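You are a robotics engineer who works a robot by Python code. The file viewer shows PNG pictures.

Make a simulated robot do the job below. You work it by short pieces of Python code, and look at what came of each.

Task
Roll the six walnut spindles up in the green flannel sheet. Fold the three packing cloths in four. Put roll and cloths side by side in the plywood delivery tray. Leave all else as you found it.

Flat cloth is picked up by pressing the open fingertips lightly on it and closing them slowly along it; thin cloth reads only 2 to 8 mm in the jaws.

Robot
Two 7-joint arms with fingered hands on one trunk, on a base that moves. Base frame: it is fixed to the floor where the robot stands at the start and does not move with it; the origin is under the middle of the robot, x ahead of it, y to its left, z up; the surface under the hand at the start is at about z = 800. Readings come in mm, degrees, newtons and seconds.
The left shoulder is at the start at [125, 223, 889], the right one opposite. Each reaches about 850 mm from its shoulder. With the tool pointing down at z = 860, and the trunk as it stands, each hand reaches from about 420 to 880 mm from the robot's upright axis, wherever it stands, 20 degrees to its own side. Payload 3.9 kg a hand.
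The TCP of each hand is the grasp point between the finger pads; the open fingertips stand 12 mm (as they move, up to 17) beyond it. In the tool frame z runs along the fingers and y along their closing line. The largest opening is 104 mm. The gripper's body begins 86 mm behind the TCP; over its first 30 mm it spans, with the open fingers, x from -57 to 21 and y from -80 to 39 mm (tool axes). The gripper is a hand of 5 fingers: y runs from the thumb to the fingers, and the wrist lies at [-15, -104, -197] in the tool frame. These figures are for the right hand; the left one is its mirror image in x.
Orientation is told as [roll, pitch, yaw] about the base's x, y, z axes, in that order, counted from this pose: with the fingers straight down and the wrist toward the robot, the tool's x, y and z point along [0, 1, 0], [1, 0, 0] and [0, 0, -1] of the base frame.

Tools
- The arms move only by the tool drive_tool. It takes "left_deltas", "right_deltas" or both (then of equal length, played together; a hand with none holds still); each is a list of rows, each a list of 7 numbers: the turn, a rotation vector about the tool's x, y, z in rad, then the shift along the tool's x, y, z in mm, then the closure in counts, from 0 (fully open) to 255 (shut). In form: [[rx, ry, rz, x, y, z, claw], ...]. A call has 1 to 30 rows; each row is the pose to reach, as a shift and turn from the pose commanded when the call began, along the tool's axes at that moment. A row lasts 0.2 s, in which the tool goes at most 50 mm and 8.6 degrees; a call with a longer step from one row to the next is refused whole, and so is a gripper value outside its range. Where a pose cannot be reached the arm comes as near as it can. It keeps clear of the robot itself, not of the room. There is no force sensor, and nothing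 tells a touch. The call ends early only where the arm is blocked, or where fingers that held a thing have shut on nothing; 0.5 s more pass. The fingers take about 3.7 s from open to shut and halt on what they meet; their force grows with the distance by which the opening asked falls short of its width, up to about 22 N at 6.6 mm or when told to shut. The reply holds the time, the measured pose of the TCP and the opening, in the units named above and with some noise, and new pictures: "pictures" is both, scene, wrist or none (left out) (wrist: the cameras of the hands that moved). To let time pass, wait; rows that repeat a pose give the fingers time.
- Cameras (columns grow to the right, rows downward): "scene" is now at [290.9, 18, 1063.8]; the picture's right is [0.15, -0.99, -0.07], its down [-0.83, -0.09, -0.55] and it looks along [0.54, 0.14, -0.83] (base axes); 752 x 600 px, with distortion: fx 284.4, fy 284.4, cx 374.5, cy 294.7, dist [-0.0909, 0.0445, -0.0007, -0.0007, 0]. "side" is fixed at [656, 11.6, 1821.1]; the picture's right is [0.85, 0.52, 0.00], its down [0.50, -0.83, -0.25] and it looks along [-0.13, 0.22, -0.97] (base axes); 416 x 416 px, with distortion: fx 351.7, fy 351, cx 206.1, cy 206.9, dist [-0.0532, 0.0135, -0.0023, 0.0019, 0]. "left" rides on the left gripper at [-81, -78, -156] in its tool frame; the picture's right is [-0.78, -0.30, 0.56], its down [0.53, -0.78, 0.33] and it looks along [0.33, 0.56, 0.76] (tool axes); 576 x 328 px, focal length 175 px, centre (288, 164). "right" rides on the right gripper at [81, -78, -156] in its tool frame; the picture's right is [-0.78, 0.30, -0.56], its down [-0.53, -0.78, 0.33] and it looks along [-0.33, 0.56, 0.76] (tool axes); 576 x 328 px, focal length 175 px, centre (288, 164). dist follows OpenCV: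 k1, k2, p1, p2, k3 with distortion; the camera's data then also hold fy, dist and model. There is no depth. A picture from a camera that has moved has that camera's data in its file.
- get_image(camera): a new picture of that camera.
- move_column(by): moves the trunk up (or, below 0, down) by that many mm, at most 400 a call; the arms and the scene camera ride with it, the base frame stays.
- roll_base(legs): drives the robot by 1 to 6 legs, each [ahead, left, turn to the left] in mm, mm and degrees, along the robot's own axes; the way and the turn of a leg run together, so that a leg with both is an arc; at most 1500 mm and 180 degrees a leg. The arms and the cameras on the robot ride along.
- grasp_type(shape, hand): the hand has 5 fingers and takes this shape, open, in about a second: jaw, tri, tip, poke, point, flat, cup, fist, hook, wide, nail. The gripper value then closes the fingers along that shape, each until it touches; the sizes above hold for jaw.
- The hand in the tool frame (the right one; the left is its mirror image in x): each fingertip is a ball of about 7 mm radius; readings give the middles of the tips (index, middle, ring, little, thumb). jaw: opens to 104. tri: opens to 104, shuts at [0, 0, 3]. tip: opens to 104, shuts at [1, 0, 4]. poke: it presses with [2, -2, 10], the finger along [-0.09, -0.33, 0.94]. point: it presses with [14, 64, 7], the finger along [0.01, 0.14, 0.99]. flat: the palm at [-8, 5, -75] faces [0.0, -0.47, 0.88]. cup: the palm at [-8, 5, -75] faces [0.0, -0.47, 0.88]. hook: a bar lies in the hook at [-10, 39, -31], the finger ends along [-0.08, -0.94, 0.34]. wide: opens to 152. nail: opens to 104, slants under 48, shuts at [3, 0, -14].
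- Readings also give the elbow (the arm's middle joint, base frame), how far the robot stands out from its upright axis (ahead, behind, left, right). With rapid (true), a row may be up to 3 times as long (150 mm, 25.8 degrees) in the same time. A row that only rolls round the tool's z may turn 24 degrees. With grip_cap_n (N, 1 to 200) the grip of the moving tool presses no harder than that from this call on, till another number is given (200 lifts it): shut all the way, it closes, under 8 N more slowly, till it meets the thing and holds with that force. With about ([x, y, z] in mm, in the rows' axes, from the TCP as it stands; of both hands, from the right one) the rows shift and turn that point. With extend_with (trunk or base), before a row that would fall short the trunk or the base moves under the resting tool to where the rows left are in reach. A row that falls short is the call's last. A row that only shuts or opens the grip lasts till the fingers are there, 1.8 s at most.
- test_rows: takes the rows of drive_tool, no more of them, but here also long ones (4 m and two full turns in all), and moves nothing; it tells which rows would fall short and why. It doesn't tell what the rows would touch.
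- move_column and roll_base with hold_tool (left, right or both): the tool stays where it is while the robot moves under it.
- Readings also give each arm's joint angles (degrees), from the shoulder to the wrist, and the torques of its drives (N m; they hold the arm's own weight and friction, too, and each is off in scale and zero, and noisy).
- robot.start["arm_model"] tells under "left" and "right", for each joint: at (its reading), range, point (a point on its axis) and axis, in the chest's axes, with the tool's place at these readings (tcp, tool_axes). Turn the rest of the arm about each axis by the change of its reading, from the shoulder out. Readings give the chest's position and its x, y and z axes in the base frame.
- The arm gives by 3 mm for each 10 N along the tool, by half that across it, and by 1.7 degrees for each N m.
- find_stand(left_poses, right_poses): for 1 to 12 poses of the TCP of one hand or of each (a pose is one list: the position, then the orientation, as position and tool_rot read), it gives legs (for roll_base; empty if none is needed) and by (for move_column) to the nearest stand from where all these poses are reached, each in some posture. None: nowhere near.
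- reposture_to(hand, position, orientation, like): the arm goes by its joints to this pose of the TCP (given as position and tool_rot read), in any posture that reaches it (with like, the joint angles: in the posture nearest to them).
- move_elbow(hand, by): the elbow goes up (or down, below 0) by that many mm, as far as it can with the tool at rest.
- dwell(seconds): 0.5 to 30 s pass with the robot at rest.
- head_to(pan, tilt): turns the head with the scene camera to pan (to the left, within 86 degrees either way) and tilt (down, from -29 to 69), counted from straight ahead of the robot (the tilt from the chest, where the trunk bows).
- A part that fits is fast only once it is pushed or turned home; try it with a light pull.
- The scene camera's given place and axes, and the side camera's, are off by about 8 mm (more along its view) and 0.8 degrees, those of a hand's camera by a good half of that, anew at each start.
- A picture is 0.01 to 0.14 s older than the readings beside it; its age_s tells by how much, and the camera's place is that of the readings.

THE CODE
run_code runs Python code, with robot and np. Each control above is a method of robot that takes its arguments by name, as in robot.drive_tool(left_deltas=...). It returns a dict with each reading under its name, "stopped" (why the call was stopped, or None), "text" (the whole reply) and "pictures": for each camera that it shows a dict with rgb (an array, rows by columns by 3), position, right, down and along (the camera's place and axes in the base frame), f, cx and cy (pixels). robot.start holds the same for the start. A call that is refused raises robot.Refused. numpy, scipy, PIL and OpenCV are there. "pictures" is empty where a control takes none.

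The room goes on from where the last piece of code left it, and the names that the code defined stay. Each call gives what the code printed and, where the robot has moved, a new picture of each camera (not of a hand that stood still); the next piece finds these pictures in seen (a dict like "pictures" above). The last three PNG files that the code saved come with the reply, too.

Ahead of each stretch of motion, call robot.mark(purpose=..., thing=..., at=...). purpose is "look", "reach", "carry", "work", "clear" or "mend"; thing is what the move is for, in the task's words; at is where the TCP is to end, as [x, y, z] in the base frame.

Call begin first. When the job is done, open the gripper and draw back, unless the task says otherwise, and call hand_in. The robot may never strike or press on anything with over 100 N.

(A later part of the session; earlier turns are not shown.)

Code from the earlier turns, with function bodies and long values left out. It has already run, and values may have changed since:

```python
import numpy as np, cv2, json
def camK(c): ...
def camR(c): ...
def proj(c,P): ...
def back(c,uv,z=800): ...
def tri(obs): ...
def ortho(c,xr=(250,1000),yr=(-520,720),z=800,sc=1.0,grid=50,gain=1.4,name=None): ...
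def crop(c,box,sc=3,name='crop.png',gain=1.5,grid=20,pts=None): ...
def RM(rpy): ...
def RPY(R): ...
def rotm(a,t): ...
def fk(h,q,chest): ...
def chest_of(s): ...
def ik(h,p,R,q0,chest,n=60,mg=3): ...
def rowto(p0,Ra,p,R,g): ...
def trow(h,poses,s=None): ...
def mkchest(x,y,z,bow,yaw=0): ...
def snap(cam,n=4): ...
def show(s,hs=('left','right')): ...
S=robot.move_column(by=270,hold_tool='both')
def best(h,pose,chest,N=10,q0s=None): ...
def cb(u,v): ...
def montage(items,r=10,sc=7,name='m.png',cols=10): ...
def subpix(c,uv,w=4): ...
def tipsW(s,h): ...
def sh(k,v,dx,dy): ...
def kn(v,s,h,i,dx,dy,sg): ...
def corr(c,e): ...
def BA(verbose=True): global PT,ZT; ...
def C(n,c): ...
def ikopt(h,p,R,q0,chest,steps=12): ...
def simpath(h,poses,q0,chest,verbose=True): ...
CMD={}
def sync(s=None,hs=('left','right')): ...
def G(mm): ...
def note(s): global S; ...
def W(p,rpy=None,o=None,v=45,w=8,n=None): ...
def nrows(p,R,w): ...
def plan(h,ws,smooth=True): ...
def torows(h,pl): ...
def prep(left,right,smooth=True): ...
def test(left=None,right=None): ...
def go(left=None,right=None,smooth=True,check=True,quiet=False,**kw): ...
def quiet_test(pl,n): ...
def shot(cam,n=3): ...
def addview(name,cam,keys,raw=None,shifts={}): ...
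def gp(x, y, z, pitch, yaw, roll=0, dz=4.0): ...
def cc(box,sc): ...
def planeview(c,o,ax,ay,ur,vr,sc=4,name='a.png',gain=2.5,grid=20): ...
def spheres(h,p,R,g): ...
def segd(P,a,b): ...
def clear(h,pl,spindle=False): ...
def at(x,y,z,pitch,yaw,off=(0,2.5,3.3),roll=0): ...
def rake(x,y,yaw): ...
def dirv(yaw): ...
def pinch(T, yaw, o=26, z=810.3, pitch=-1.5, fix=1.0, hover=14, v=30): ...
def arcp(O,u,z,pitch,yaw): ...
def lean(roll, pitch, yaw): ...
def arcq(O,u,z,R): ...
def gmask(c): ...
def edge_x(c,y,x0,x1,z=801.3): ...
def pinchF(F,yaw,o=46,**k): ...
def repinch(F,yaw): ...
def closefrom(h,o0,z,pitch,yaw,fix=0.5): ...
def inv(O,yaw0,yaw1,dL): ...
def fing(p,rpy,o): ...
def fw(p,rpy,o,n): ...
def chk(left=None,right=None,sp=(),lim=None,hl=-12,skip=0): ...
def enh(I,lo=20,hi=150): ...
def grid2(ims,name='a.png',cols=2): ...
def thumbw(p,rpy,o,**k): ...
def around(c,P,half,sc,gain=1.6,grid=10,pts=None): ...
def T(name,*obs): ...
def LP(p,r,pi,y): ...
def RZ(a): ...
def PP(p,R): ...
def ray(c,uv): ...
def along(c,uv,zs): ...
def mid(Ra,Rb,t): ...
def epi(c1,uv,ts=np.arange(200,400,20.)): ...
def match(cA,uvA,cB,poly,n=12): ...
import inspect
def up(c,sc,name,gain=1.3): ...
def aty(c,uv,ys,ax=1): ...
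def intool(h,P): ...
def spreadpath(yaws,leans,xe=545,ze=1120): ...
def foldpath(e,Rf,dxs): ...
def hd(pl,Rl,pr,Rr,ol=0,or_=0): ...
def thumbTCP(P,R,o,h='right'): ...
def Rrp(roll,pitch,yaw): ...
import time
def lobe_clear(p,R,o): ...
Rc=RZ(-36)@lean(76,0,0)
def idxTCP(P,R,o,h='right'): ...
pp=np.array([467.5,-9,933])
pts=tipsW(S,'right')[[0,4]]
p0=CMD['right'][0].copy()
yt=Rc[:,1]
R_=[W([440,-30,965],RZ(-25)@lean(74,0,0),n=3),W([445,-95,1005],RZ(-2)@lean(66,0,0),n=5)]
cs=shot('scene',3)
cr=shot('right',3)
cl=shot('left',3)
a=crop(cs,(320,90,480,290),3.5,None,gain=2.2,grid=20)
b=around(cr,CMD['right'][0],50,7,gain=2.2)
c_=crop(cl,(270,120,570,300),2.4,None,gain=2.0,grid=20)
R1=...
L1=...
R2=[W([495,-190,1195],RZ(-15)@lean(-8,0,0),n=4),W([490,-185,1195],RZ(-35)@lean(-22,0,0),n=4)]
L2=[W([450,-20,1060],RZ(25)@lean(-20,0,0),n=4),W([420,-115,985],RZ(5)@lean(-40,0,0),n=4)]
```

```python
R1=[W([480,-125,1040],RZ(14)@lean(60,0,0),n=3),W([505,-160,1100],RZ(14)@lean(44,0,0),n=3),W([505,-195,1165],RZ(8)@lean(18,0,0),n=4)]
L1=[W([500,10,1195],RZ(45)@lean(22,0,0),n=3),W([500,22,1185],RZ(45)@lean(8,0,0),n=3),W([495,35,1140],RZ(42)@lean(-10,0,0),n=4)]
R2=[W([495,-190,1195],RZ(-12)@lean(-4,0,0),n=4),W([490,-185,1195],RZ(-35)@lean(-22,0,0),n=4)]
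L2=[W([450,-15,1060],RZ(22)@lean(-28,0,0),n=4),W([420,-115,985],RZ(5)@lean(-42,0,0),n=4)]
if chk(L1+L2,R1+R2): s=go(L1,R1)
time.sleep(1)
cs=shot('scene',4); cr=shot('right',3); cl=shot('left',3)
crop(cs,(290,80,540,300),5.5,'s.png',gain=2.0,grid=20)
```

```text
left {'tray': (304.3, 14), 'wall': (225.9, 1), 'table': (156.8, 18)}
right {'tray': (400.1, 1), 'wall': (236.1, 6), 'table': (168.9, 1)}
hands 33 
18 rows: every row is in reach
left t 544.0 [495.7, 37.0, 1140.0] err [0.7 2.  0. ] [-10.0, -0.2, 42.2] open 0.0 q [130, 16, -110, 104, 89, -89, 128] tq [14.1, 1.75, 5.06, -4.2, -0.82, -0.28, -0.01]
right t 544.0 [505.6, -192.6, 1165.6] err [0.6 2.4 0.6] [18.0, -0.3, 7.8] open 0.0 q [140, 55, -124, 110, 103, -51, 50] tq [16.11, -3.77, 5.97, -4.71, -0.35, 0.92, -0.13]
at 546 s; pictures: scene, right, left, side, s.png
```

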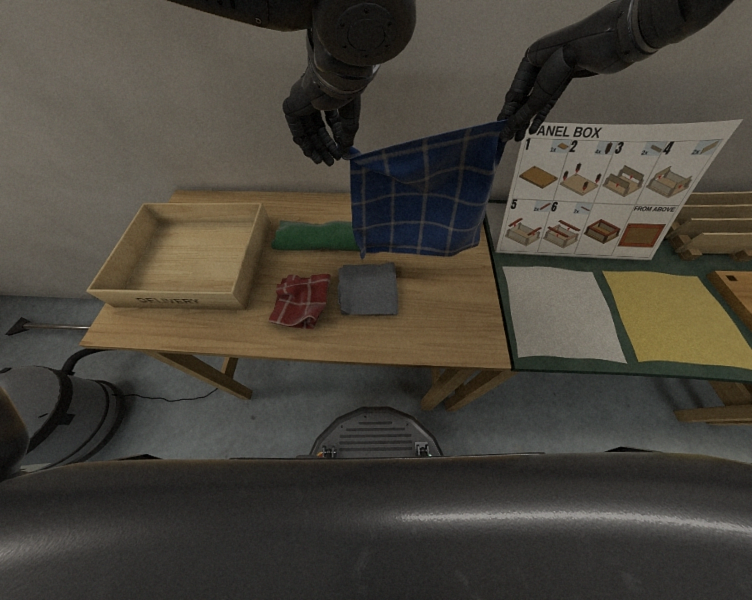

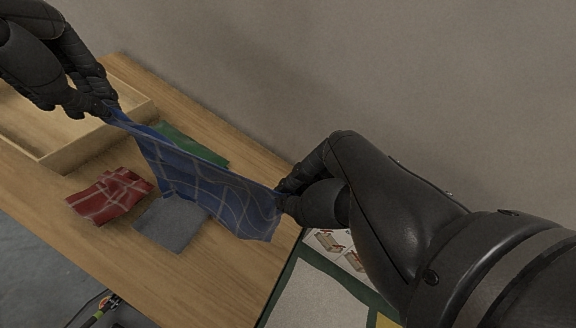

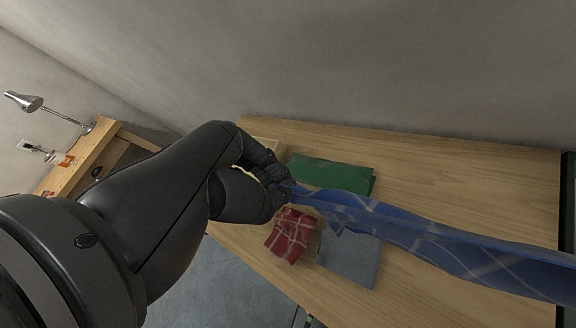

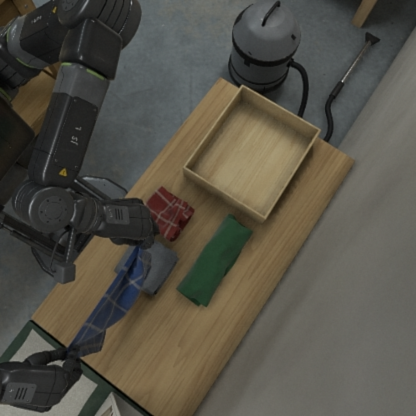

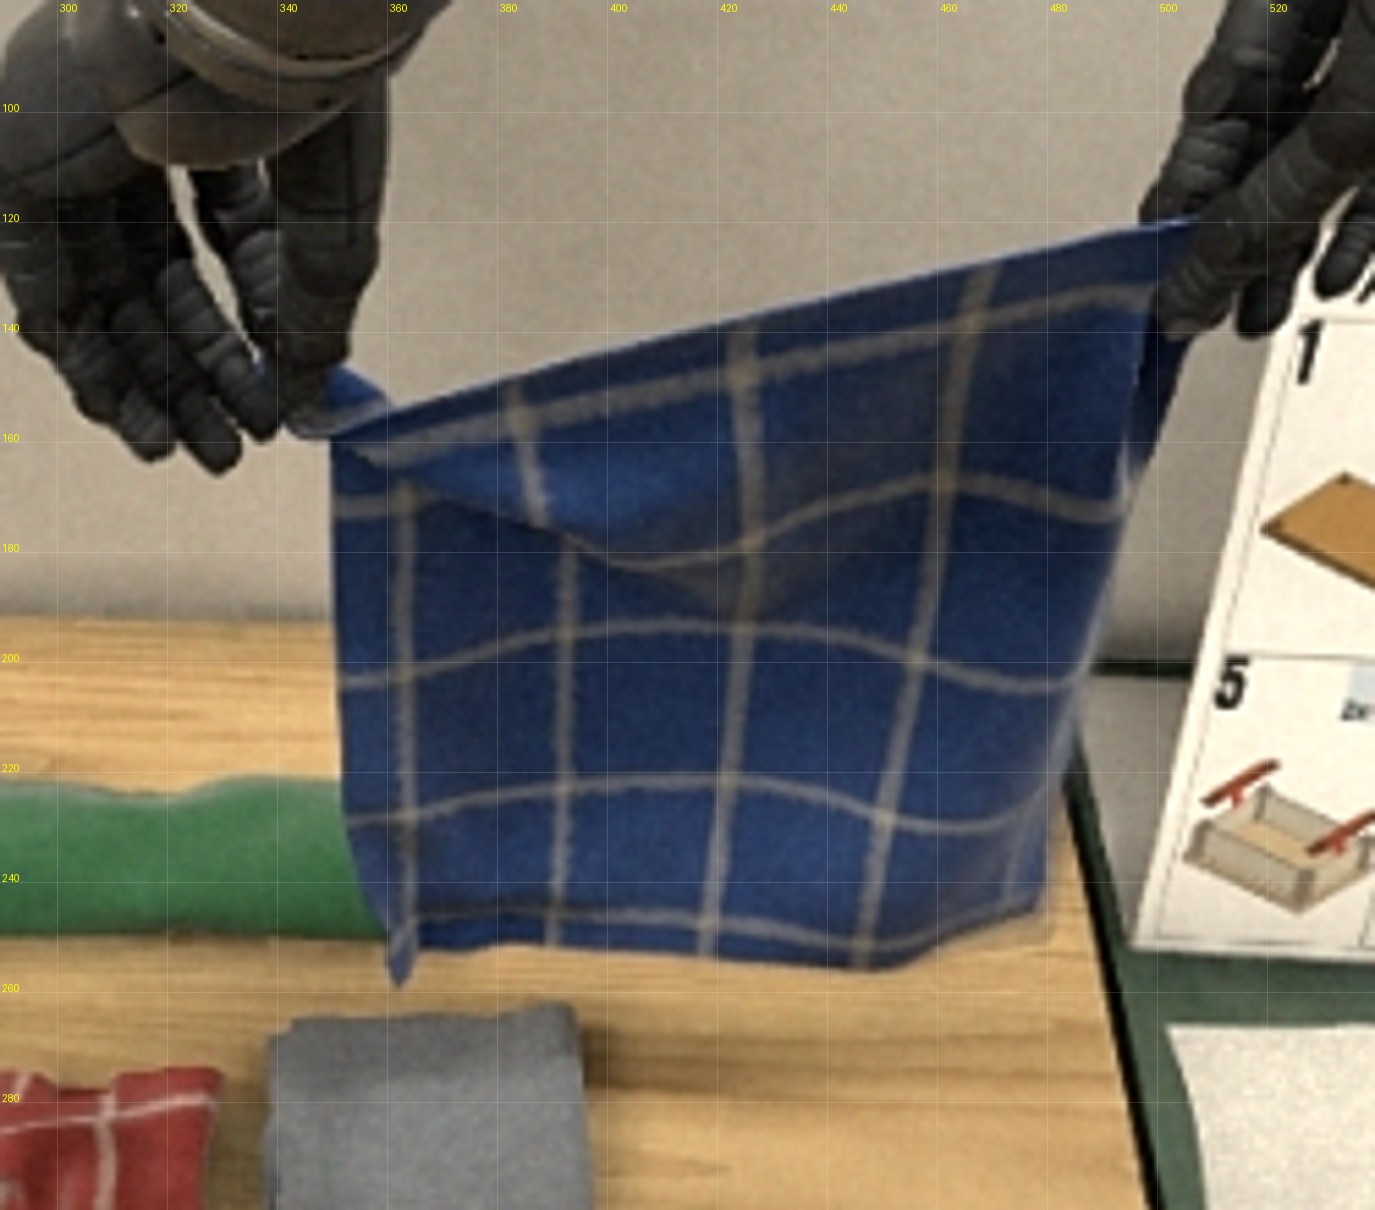

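```python
print('poster top',T('p',(cs,(527,121)),(cr,(319.5,203))) if False else '')
print('table right edge',back(cs,[(479,200),(496,290),(510,366)],800.3).round(0))
print('beige',back(cs,[(503,266),(519,356)],801).round(0))
B0=np.array(S['robot x, y, heading'])
def virt(p,R,B):
    Rz=RZ(B0[2]-B[2]);return Rz@(np.array(p,float)-[B[0],B[1],0])+[B0[0],B0[1],0],Rz@R
def layout(phi,NL,ylrel,yrrel,B,dirn='b'):
    f=np.array([np.cos(np.radians(phi)),-np.sin(np.radians(phi)),0]);r=np.array([-np.sin(np.radians(phi)),-np.cos(np.radians(phi)),0])
    NL=np.array([NL[0],NL[1],0.]);L=[];R_=[]
    RL=RZ(ylrel-phi)@lean(-10,0,0);RR=RZ(yrrel-phi)@lean(10,0,0)
    pts=[(-10,1110),(-5,1055),(135,985),(137,910),(35,820),(-15,820)] if dirn=='b' else [(150,1110),(145,1055),(0,985),(0,910),(100,820),(150,820)]
    for u,z in pts:
        L.append(W(*virt(NL+r*15+f*u+[0,0,z],RL,B)));R_.append(W(*virt(NL+r*255+f*u+[0,0,z],RR,B)))
    return L,R_
for phi,NL in [(60,(600,-50)),(70,(620,-66))]:
  for B in [(28,-12,0),(28,-110,0),(28,-12,-30),(28,40,-40)]:
    for yl_,yr_ in [(45,10)]:
        L,R_=layout(phi,NL,yl_,yr_,B);print(phi,B,end=' ');test(L,R_)
```

```text
poster top 
table right edge [[ 783. -330.  800.]
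 [ 464. -305.  800.]
 [ 276. -293.  800.]]
beige [[ 535. -340.  801.]
 [ 297. -318.  801.]]
60 (28, -12, 0) 22 rows: every row is in reach
60 (28, -110, 0) 22 rows: every row is in reach
60 (28, -12, -30) 20 rows: every row is in reach
60 (28, 40, -40) 20 rows: every row is in reach
70 (28, -12, 0) 23 rows: every row is in reach
70 (28, -110, 0) 23 rows: every row is in reach
70 (28, -12, -30) 21 rows: every row is in reach
70 (28, 40, -40) 21 rows: every row is in reach
at 546 s; pictures: scene, side
```

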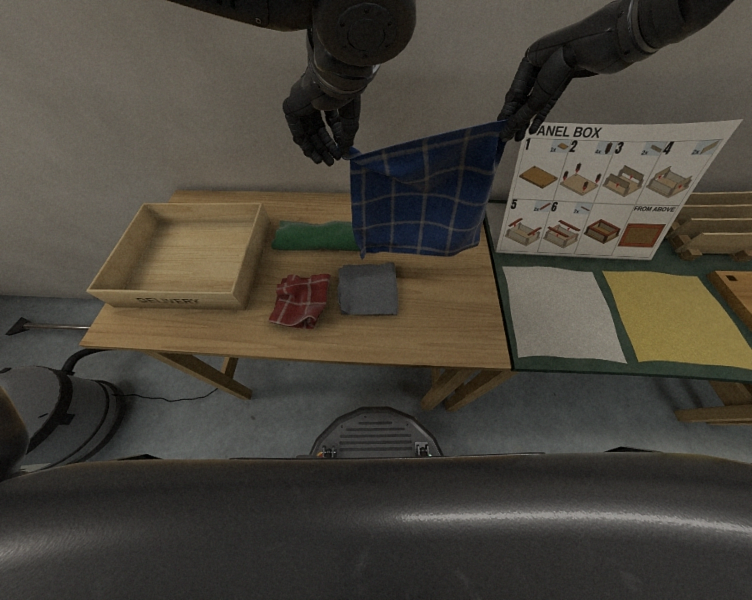

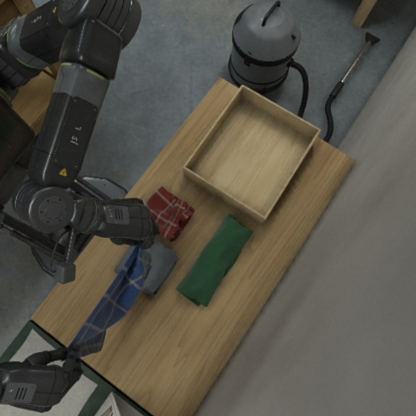

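```python
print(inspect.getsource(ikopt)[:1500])
def armclear(Lw,Rw):
    q={h:np.array(S[h+'_joint angles'],float) for h in('left','right')};ch=chest_of(S);pl,n=prep(Lw,Rw);out=[]
    for i in range(n):
        pts={}
        for h in q:
            q[h],e,a,pts[h]=ikopt(h,pl[h][i][0],pl[h][i][1],q[h],ch,3)
        d=999
        for h,g in(('left','right'),('right','left')):
            A,Bp=np.array(pts[h][3]),np.array(pts[h][5]);P,r=spheres(g,*pl[g][i])
            t=np.clip((P-A)@(Bp-A)/((Bp-A)@(Bp-A)),0,1);d=min(d,(np.linalg.norm(P-(A+t[:,None]*(Bp-A)),axis=1)-r-48).min())
        out.append(round(d))
    return out,{h:q[h].round().astype(int).tolist() for h in q}
for phi,NL in [(65,(612,-58)),(55,(600,-42))]:
  for yl_,yr_ in [(45,10),(65,10),(85,10),(65,30),(85,30)]:
    L,R_=layout(phi,NL,yl_,yr_,tuple(B0));print(phi,yl_,yr_,armclear(L,R_));chk(L,R_)
```

```text
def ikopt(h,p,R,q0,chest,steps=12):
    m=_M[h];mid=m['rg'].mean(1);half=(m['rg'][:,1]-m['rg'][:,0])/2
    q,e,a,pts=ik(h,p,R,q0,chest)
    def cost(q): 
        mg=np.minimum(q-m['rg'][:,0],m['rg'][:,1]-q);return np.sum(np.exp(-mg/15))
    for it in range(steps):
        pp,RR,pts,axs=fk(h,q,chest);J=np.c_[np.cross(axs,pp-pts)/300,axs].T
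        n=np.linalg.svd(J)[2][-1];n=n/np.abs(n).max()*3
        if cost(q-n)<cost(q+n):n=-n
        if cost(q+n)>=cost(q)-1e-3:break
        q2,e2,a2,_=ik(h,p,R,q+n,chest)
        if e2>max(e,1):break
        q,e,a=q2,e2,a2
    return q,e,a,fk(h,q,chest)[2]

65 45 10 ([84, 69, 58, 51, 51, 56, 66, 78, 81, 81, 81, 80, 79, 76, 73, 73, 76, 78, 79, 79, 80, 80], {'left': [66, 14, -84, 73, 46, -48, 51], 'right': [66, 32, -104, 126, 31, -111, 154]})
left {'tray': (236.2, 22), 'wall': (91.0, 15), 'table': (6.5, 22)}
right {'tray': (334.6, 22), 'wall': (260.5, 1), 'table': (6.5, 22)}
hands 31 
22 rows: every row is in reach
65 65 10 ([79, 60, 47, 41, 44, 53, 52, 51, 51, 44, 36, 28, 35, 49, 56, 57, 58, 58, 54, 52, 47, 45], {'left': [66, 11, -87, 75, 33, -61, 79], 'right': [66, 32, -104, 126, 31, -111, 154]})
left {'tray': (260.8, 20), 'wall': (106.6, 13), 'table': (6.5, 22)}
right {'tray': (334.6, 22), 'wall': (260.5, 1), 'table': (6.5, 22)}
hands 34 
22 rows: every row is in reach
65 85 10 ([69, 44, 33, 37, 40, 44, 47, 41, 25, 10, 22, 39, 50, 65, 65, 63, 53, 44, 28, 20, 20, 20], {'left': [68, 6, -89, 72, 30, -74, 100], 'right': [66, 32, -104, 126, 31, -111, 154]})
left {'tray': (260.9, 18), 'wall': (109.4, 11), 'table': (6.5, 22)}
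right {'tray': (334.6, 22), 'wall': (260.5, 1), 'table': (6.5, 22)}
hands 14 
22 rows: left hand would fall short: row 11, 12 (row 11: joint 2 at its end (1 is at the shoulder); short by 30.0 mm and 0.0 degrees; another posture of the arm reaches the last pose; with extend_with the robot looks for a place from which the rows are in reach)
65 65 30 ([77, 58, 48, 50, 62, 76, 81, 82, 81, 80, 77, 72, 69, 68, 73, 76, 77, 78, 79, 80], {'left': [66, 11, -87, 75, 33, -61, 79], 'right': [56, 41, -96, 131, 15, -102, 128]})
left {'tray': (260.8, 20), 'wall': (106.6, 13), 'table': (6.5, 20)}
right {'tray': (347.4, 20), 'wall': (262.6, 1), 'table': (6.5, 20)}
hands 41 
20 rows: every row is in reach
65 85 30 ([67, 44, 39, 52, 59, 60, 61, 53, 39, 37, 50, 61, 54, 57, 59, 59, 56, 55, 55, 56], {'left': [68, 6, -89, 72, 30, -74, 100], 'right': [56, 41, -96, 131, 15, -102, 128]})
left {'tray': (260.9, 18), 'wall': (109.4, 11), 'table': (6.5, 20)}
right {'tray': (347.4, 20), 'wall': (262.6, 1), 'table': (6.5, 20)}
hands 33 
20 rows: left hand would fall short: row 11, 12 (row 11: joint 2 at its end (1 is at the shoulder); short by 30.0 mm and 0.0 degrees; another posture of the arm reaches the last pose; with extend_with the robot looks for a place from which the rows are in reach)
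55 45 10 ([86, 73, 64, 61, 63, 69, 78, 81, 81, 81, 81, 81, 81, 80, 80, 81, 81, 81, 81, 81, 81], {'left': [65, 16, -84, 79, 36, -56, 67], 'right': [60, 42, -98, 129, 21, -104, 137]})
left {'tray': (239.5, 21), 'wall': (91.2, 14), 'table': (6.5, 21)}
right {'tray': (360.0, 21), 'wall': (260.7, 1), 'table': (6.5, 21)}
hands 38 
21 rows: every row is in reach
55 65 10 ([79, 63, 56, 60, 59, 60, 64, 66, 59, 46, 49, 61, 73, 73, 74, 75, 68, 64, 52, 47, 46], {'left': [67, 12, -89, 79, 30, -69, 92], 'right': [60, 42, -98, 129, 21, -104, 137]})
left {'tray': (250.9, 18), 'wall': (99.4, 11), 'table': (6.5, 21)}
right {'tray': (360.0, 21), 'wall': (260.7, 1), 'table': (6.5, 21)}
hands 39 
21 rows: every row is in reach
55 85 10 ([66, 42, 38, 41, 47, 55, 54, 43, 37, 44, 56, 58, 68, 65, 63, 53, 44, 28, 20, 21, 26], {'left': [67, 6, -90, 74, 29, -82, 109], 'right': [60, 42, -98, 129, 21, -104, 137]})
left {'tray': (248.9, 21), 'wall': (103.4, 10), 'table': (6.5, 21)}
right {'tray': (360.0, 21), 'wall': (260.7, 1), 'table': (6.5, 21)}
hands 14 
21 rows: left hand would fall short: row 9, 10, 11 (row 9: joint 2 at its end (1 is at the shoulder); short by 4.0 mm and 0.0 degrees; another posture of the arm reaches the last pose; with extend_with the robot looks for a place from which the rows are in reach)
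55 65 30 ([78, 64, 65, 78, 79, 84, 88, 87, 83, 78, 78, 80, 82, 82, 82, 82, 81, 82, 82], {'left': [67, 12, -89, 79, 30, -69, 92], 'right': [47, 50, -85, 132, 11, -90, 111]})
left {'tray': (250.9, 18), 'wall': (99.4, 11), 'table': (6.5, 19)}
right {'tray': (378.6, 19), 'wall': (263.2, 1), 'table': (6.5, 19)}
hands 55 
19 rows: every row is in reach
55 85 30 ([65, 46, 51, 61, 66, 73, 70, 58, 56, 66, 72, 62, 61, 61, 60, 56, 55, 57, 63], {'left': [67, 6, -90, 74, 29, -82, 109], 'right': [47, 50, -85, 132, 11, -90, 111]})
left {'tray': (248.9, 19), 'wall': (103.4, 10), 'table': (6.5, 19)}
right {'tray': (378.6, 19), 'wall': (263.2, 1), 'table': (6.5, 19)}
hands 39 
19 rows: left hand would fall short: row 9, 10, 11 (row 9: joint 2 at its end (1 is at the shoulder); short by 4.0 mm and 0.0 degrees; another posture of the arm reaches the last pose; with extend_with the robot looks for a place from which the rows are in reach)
at 546 s; pictures: scene, side
```

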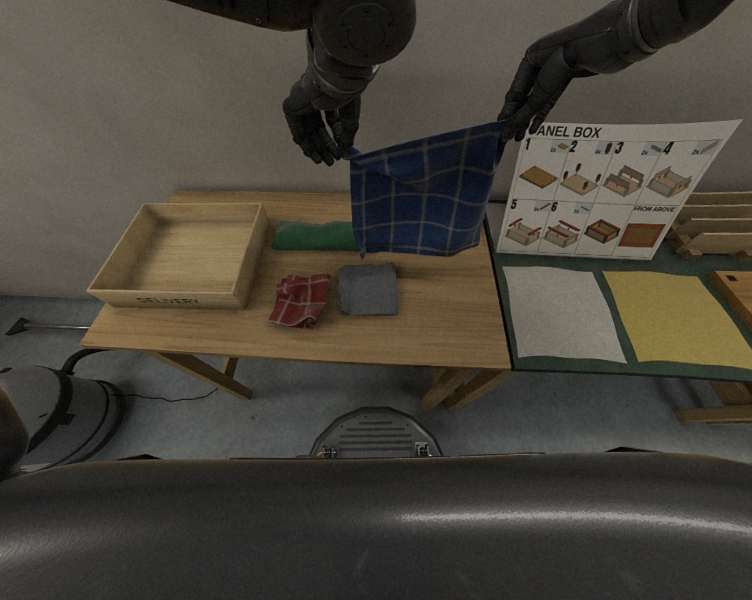

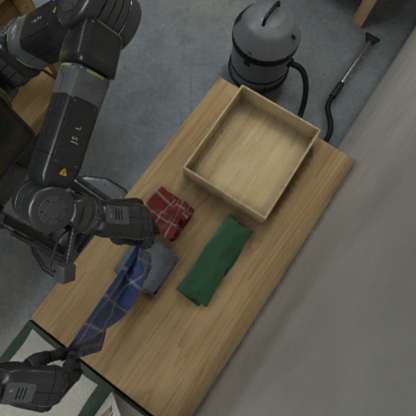

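```python
phi=64;NLp=np.array([610,-55,0.])
fv=np.array([np.cos(np.radians(phi)),-np.sin(np.radians(phi)),0]);rv=np.array([-np.sin(np.radians(phi)),-np.cos(np.radians(phi)),0])
def UV(u,v,z): return NLp+fv*u+rv*v+np.array([0,0,z])
def toUV(P): 
    d=np.atleast_2d(np.array(P,float))-NLp;return np.c_[d@fv,d@rv,d[:,2]].round(1)
RL=RZ(65-phi)@lean(-10,0,0);RR=RZ(20-phi)@lean(10,0,0)
robot.mark(purpose='work',thing='blue packing cloth, lay it for the first fold',at=UV(-10,20,1105).round(0).tolist())
c0=(CMD['left'][0]+CMD['right'][0])/2;c1=(UV(-10,20,1105)+UV(-10,254,1122))/2
a0_=np.degrees(np.arctan2(*(CMD['left'][0]-CMD['right'][0])[[1,0]]));a1_=90-phi
L=[];R_=[];RL0=CMD['left'][1].copy();RR0=CMD['right'][1].copy()
for f in (1/3,2/3,1):
    c=c0+(c1-c0)*f;a=a0_+(a1_-a0_)*f;h=dirv(a)*(115+2*f)+np.array([0,0,-12.5+4*f])
    L.append(W(c+h,mid(RL0,RL,f),n=4));R_.append(W(c-h,mid(RR0,RR,f),n=4))
print(armclear(L,R_))
if chk(L,R_): s=go(L,R_)
time.sleep(1.5)
cs=shot('scene',4); cr=shot('right',3); cl=shot('left',3);cd=shot('side',4)
crop(cs,(330,100,560,350),5,'s.png',gain=2.0,grid=20)
print(S['left_elbow'],S['right_elbow'])
```

```text
([95, 90, 87, 86, 78, 73, 70, 70, 63, 59, 57, 58], {'left': [106, 13, -93, 83, 71, -72, 79], 'right': [138, 36, -109, 136, 91, -93, 139]})
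left {'tray': (334.1, 4), 'wall': (182.4, 12), 'table': (291.5, 12)}
right {'tray': (500.4, 12), 'wall': (255.0, 1), 'table': (308.5, 12)}
hands 50 
12 rows: every row is in reach
left t 548.5 [587.9, -52.5, 1104.9] err [ 0.3  2.3 -0.1] [-9.9, 0.1, 1.1] open 0.0 q [116, 12, -107, 84, 81, -63, 82] tq [18.56, 2.49, 5.81, -3.75, -1.1, 0.35, 0.05]
right t 548.5 [377.4, -155.0, 1122.3] err [0.1 2.4 0.3] [9.7, -0.1, -44.3] open 0.0 q [148, 32, -118, 136, 95, -85, 139] tq [12.91, -1.86, 3.48, -4.88, -0.38, -0.86, -0.09]
[345.0, 264.0, 1329.0] [216.0, -391.0, 1429.0]
at 550 s; pictures: scene, right, left, side, s.png
```

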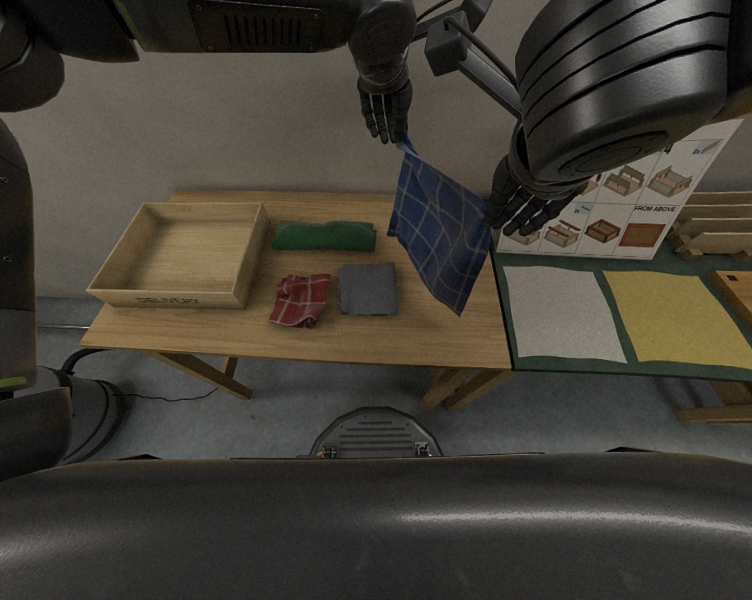

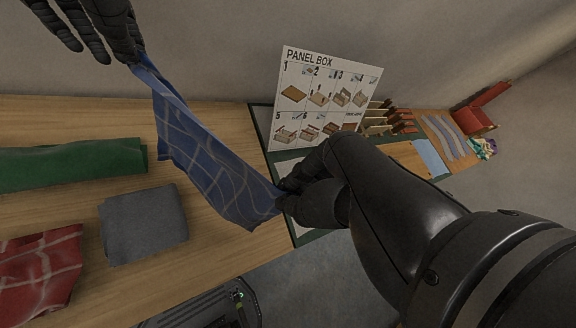

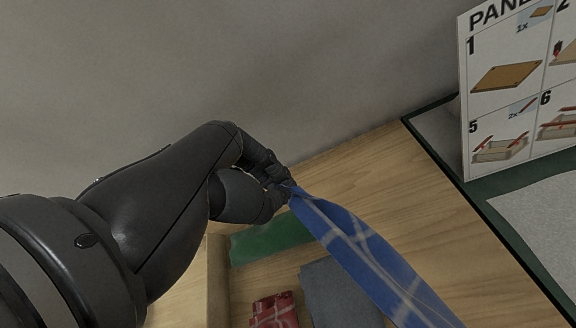

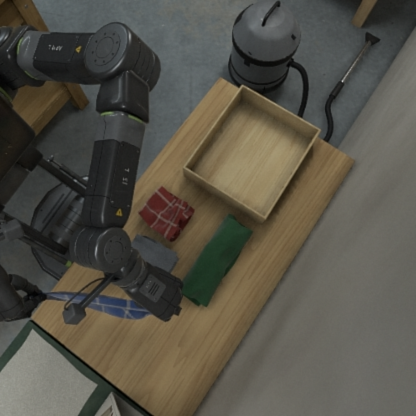

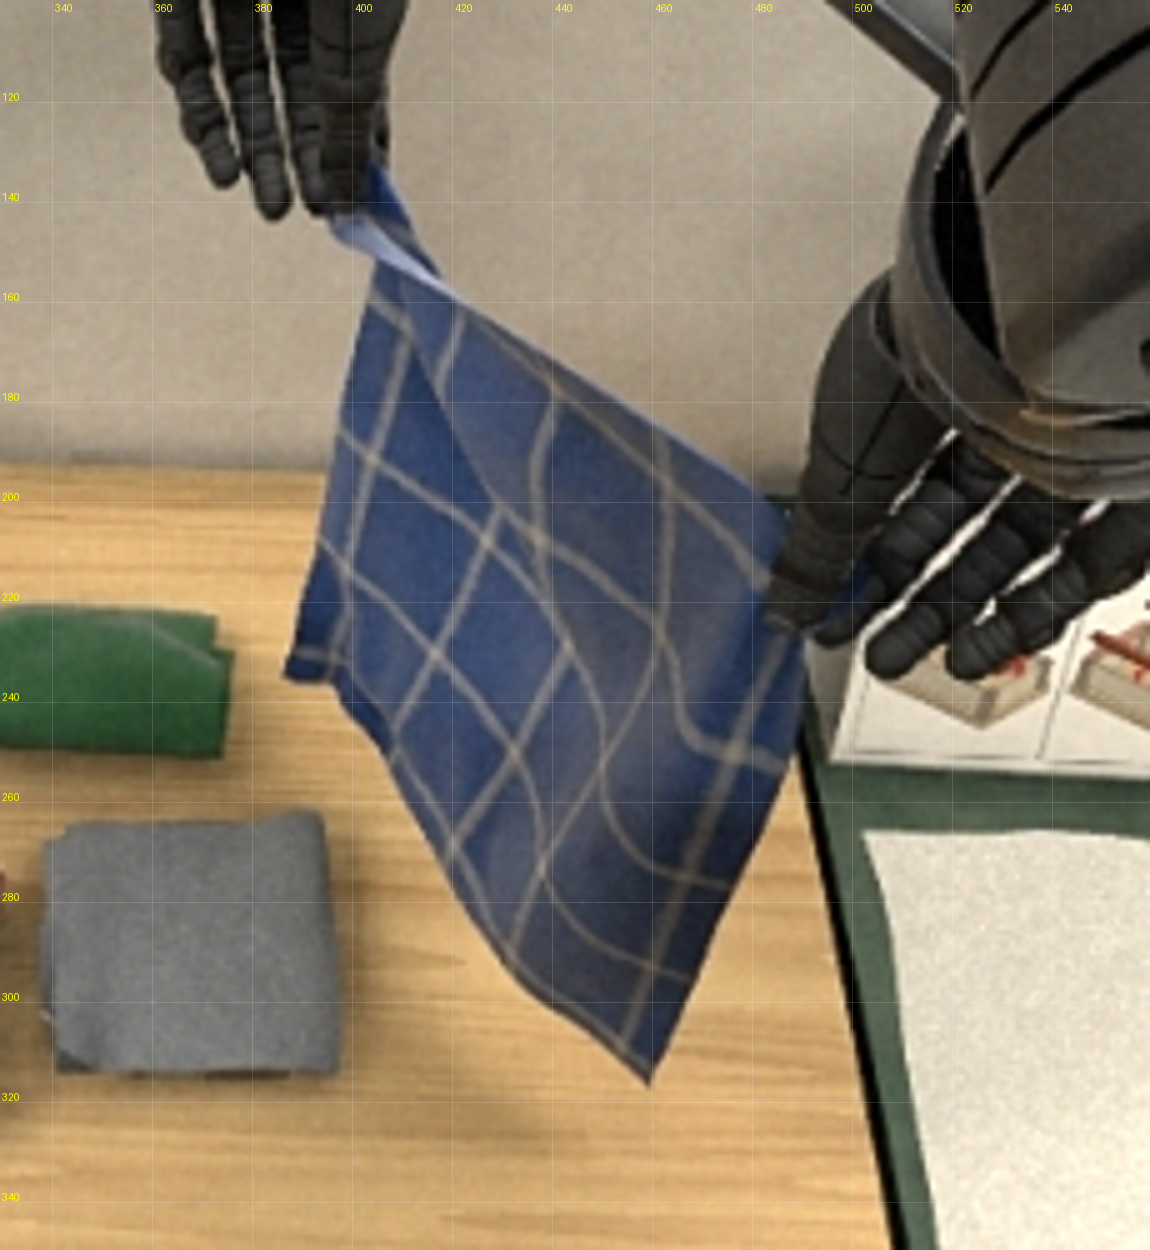

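```python
crop(cr,(110,40,310,240),7,'r.png',gain=2.0,grid=10)
print(toUV(T('BL',(cs,(386.5,235)),(cr,(160,162)))))
print(toUV(T('BR',(cs,(459.5,317)),(cr,(251,232)))))
```

```text
BL [559.4 -39.8 888.2] [2.3, 2.3]
[[-35.9  38.8 888.2]]
BR [ 357.7 -177.2  871.8] [0.4, 0.4]
[[-7.000e-01  2.803e+02  8.718e+02]]
at 550 s; pictures: r.png
```

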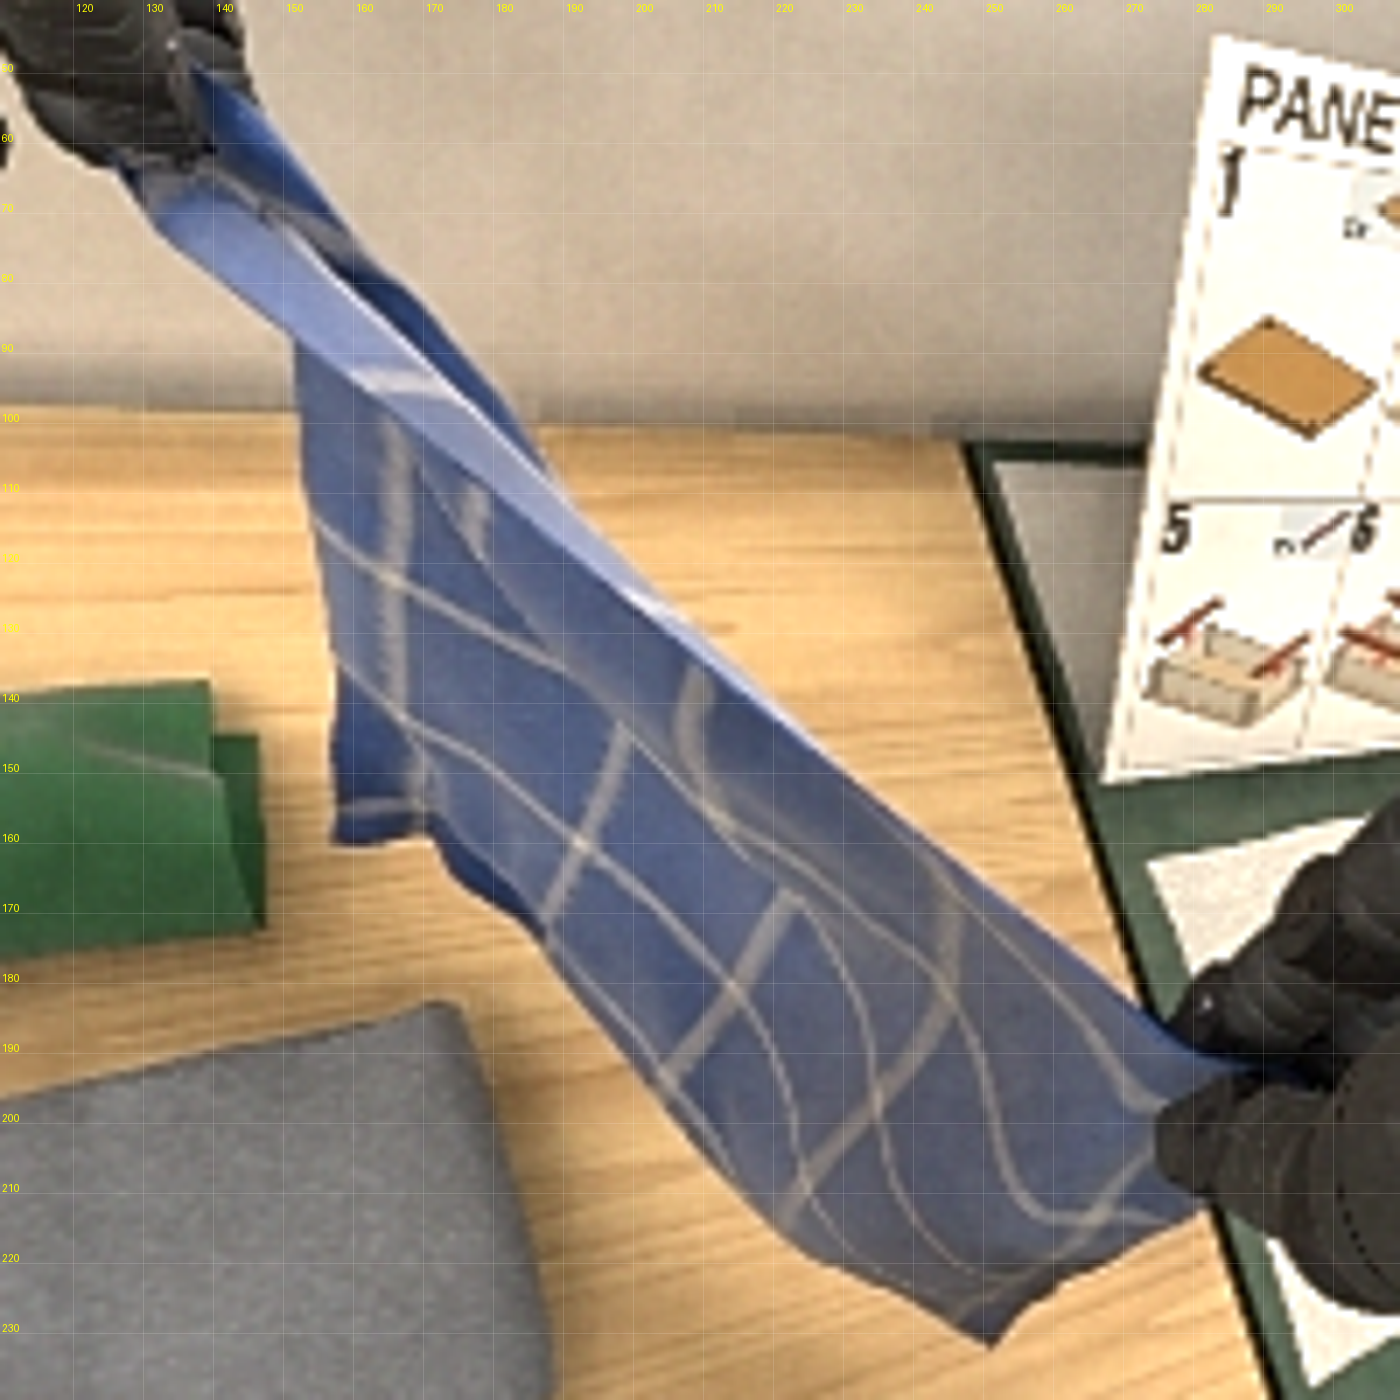

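```python
pts=[(-5,1078,3),(6,1048,2),(36,1025,3),(82,1005,3),(142,985,4)]
L=[W(UV(u,18,z-27),RL,n=n) for u,z,n in pts];R_=[W(UV(u,252,z),RR,n=n) for u,z,n in pts]
print(armclear(L,R_))
if chk(L,R_): s=go(L,R_)
time.sleep(0.5)
cs=shot('scene',4); cr=shot('right',3); cl=shot('left',3);cd=shot('side',4)
crop(cs,(330,170,560,380),5,'s.png',gain=2.0,grid=20)
a=ortho(cr,(320,720),(-330,0),802,2,gain=1.8);b=ortho(cd,(320,720),(-330,0),802,2,gain=1.5);grid2([a,b],'g.png')
print(S['left_elbow'],S['right_elbow'])
```

```text
([58, 59, 59, 59, 59, 59, 59, 59, 58, 58, 57, 56, 55, 52, 49], {'left': [86, -20, -90, 32, 58, -59, 65], 'right': [97, 66, -101, 133, 50, -90, 116]})
left {'tray': (335.0, 5), 'wall': (106.4, 15), 'table': (144.5, 15)}
right {'tray': (479.9, 5), 'wall': (318.4, 15), 'table': (171.5, 15)}
hands 52 
15 rows: every row is in reach
left t 553.3 [656.4, -190.1, 957.9] err [ 0.3  0.4 -0.1] [-9.8, 0.1, 1.2] open 0.0 q [87, -20, -93, 32, 61, -58, 66] tq [20.07, 0.92, 3.15, -1.22, -1.03, 0.63, 0.03]
right t 553.3 [445.8, -291.7, 984.8] err [ 0.   1.4 -0.2] [9.8, -0.1, -44.1] open 0.0 q [115, 62, -122, 133, 53, -84, 122] tq [15.28, -2.42, 4.95, -0.24, -0.62, -0.57, -0.12]
[349.0, 85.0, 1174.0] [206.0, -513.0, 1256.0]
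at 554 s; pictures: scene, right, left, side, s.png, g.png
```

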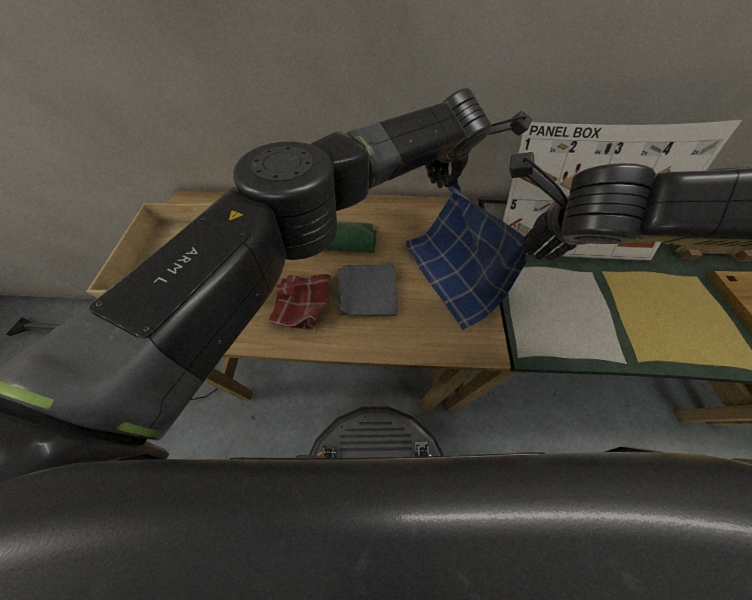

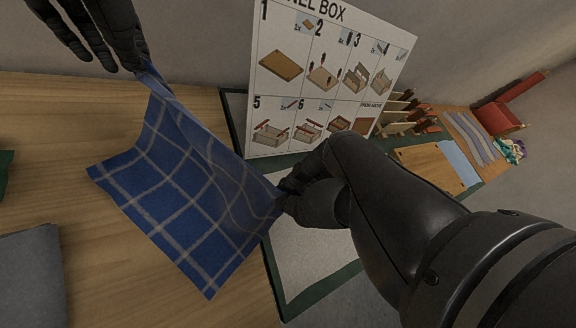

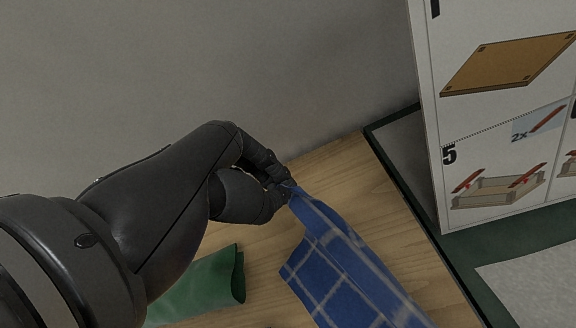

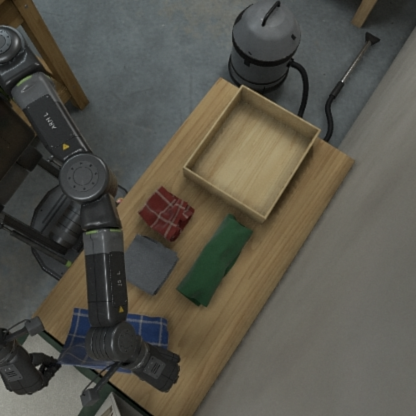

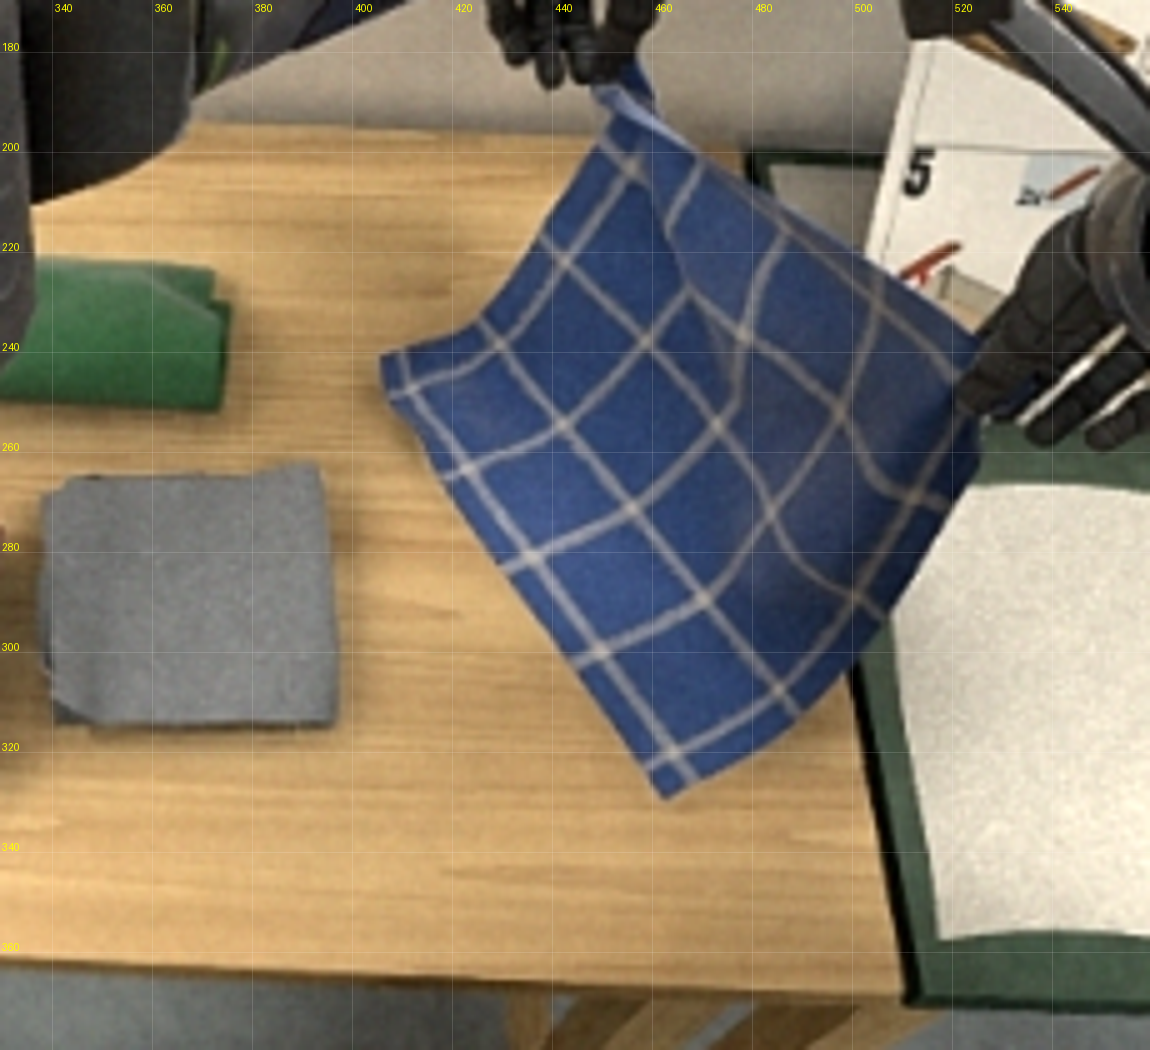

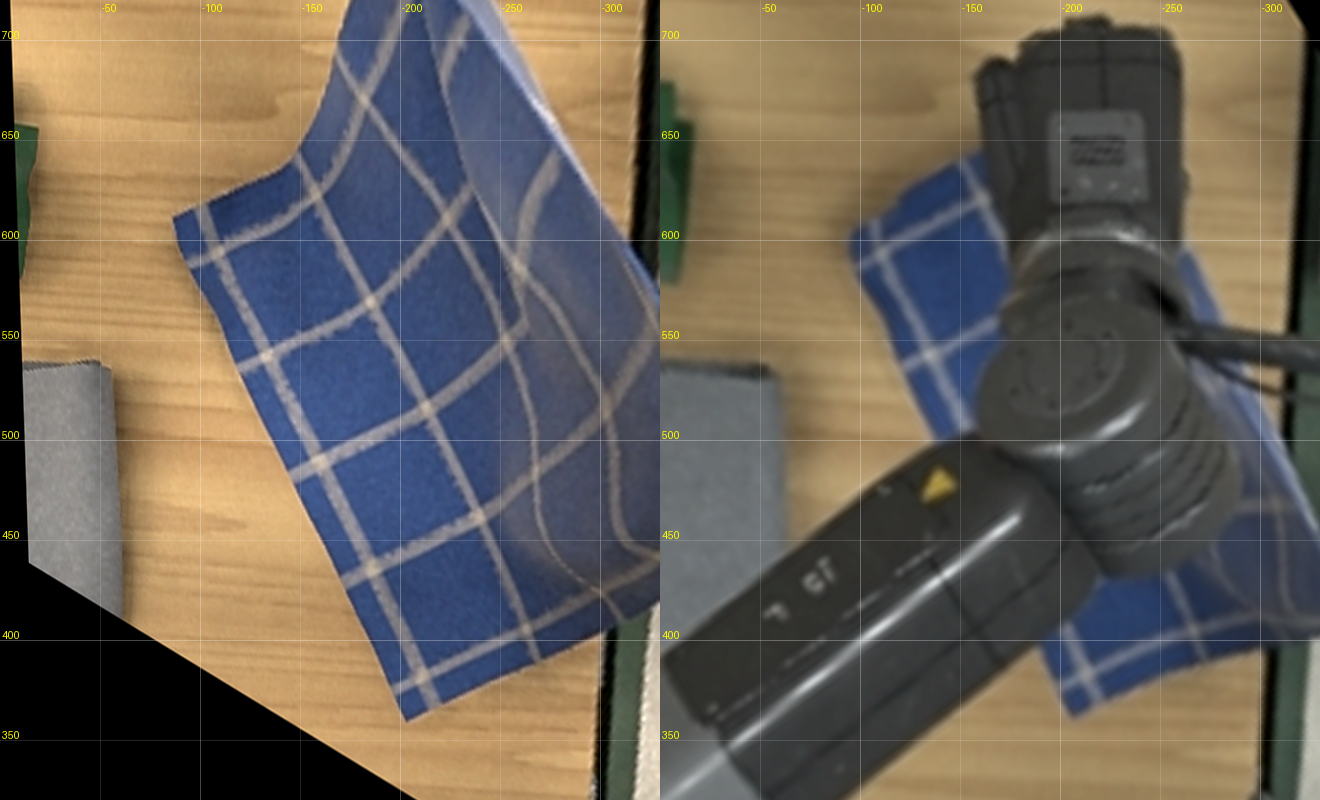

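```python
print(toUV(back(cs,[(405.7,240.5),(462.5,329.5)],801.5)))
robot.mark(purpose='work',thing='blue packing cloth, first fold',at=UV(46,44,821).round(0).tolist())
ptsL=[(143,30,925,3),(141,40,897,2),(110,43,872,3),(75,44,843,3),(47,44,821,3)]
ptsR=[(143,263,943,3),(142,272,903,2),(116,273,874,3),(86,273,843,3),(62,273,820,3)]
L=[W(UV(u,v,z),RL,n=n) for u,v,z,n in ptsL];R_=[W(UV(u,v,z),RR,n=n) for u,v,z,n in ptsR]
print(armclear(L,R_))
if chk(L,R_): s=go(L,R_)
cs=shot('scene',4); cr=shot('right',3); cl=shot('left',3);cd=shot('side',4)
crop(cs,(370,190,560,360),6,'s.png',gain=2.0,grid=20)
up(cr,2.5,'r.png',1.7);up(cl,2.5,'l.png',1.7)
```

```text
[[ 41.6   7.4 801.5]
 [ 26.1 288.9 801.5]]
([48, 48, 48, 48, 49, 50, 51, 51, 52, 52, 52, 52, 52, 52], {'left': [67, 1, -88, 65, 33, -61, 82], 'right': [54, 53, -91, 130, 17, -97, 128]})
left {'tray': (326.7, 14), 'wall': (108.0, 1), 'table': (7.5, 14)}
right {'tray': (410.6, 14), 'wall': (319.9, 1), 'table': (6.5, 14)}
hands 46 
14 rows: every row is in reach
left t 557.6 [591.9, -115.5, 821.8] err [0.8 1.  0.8] [-9.8, 0.0, 1.2] open 0.0 q [72, 0, -95, 65, 37, -60, 86] tq [18.82, -2.33, 6.15, 0.52, -0.64, 0.37, -0.03]
right t 557.6 [392.1, -229.2, 820.9] err [0.3 1.2 0.9] [9.8, 0.0, -44.0] open 0.0 q [79, 49, -119, 131, 25, -90, 144] tq [15.67, 1.23, 4.11, 2.43, -0.45, -0.47, -0.11]
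at 558 s; pictures: scene, right, left, side, s.png, r.png, l.png
```

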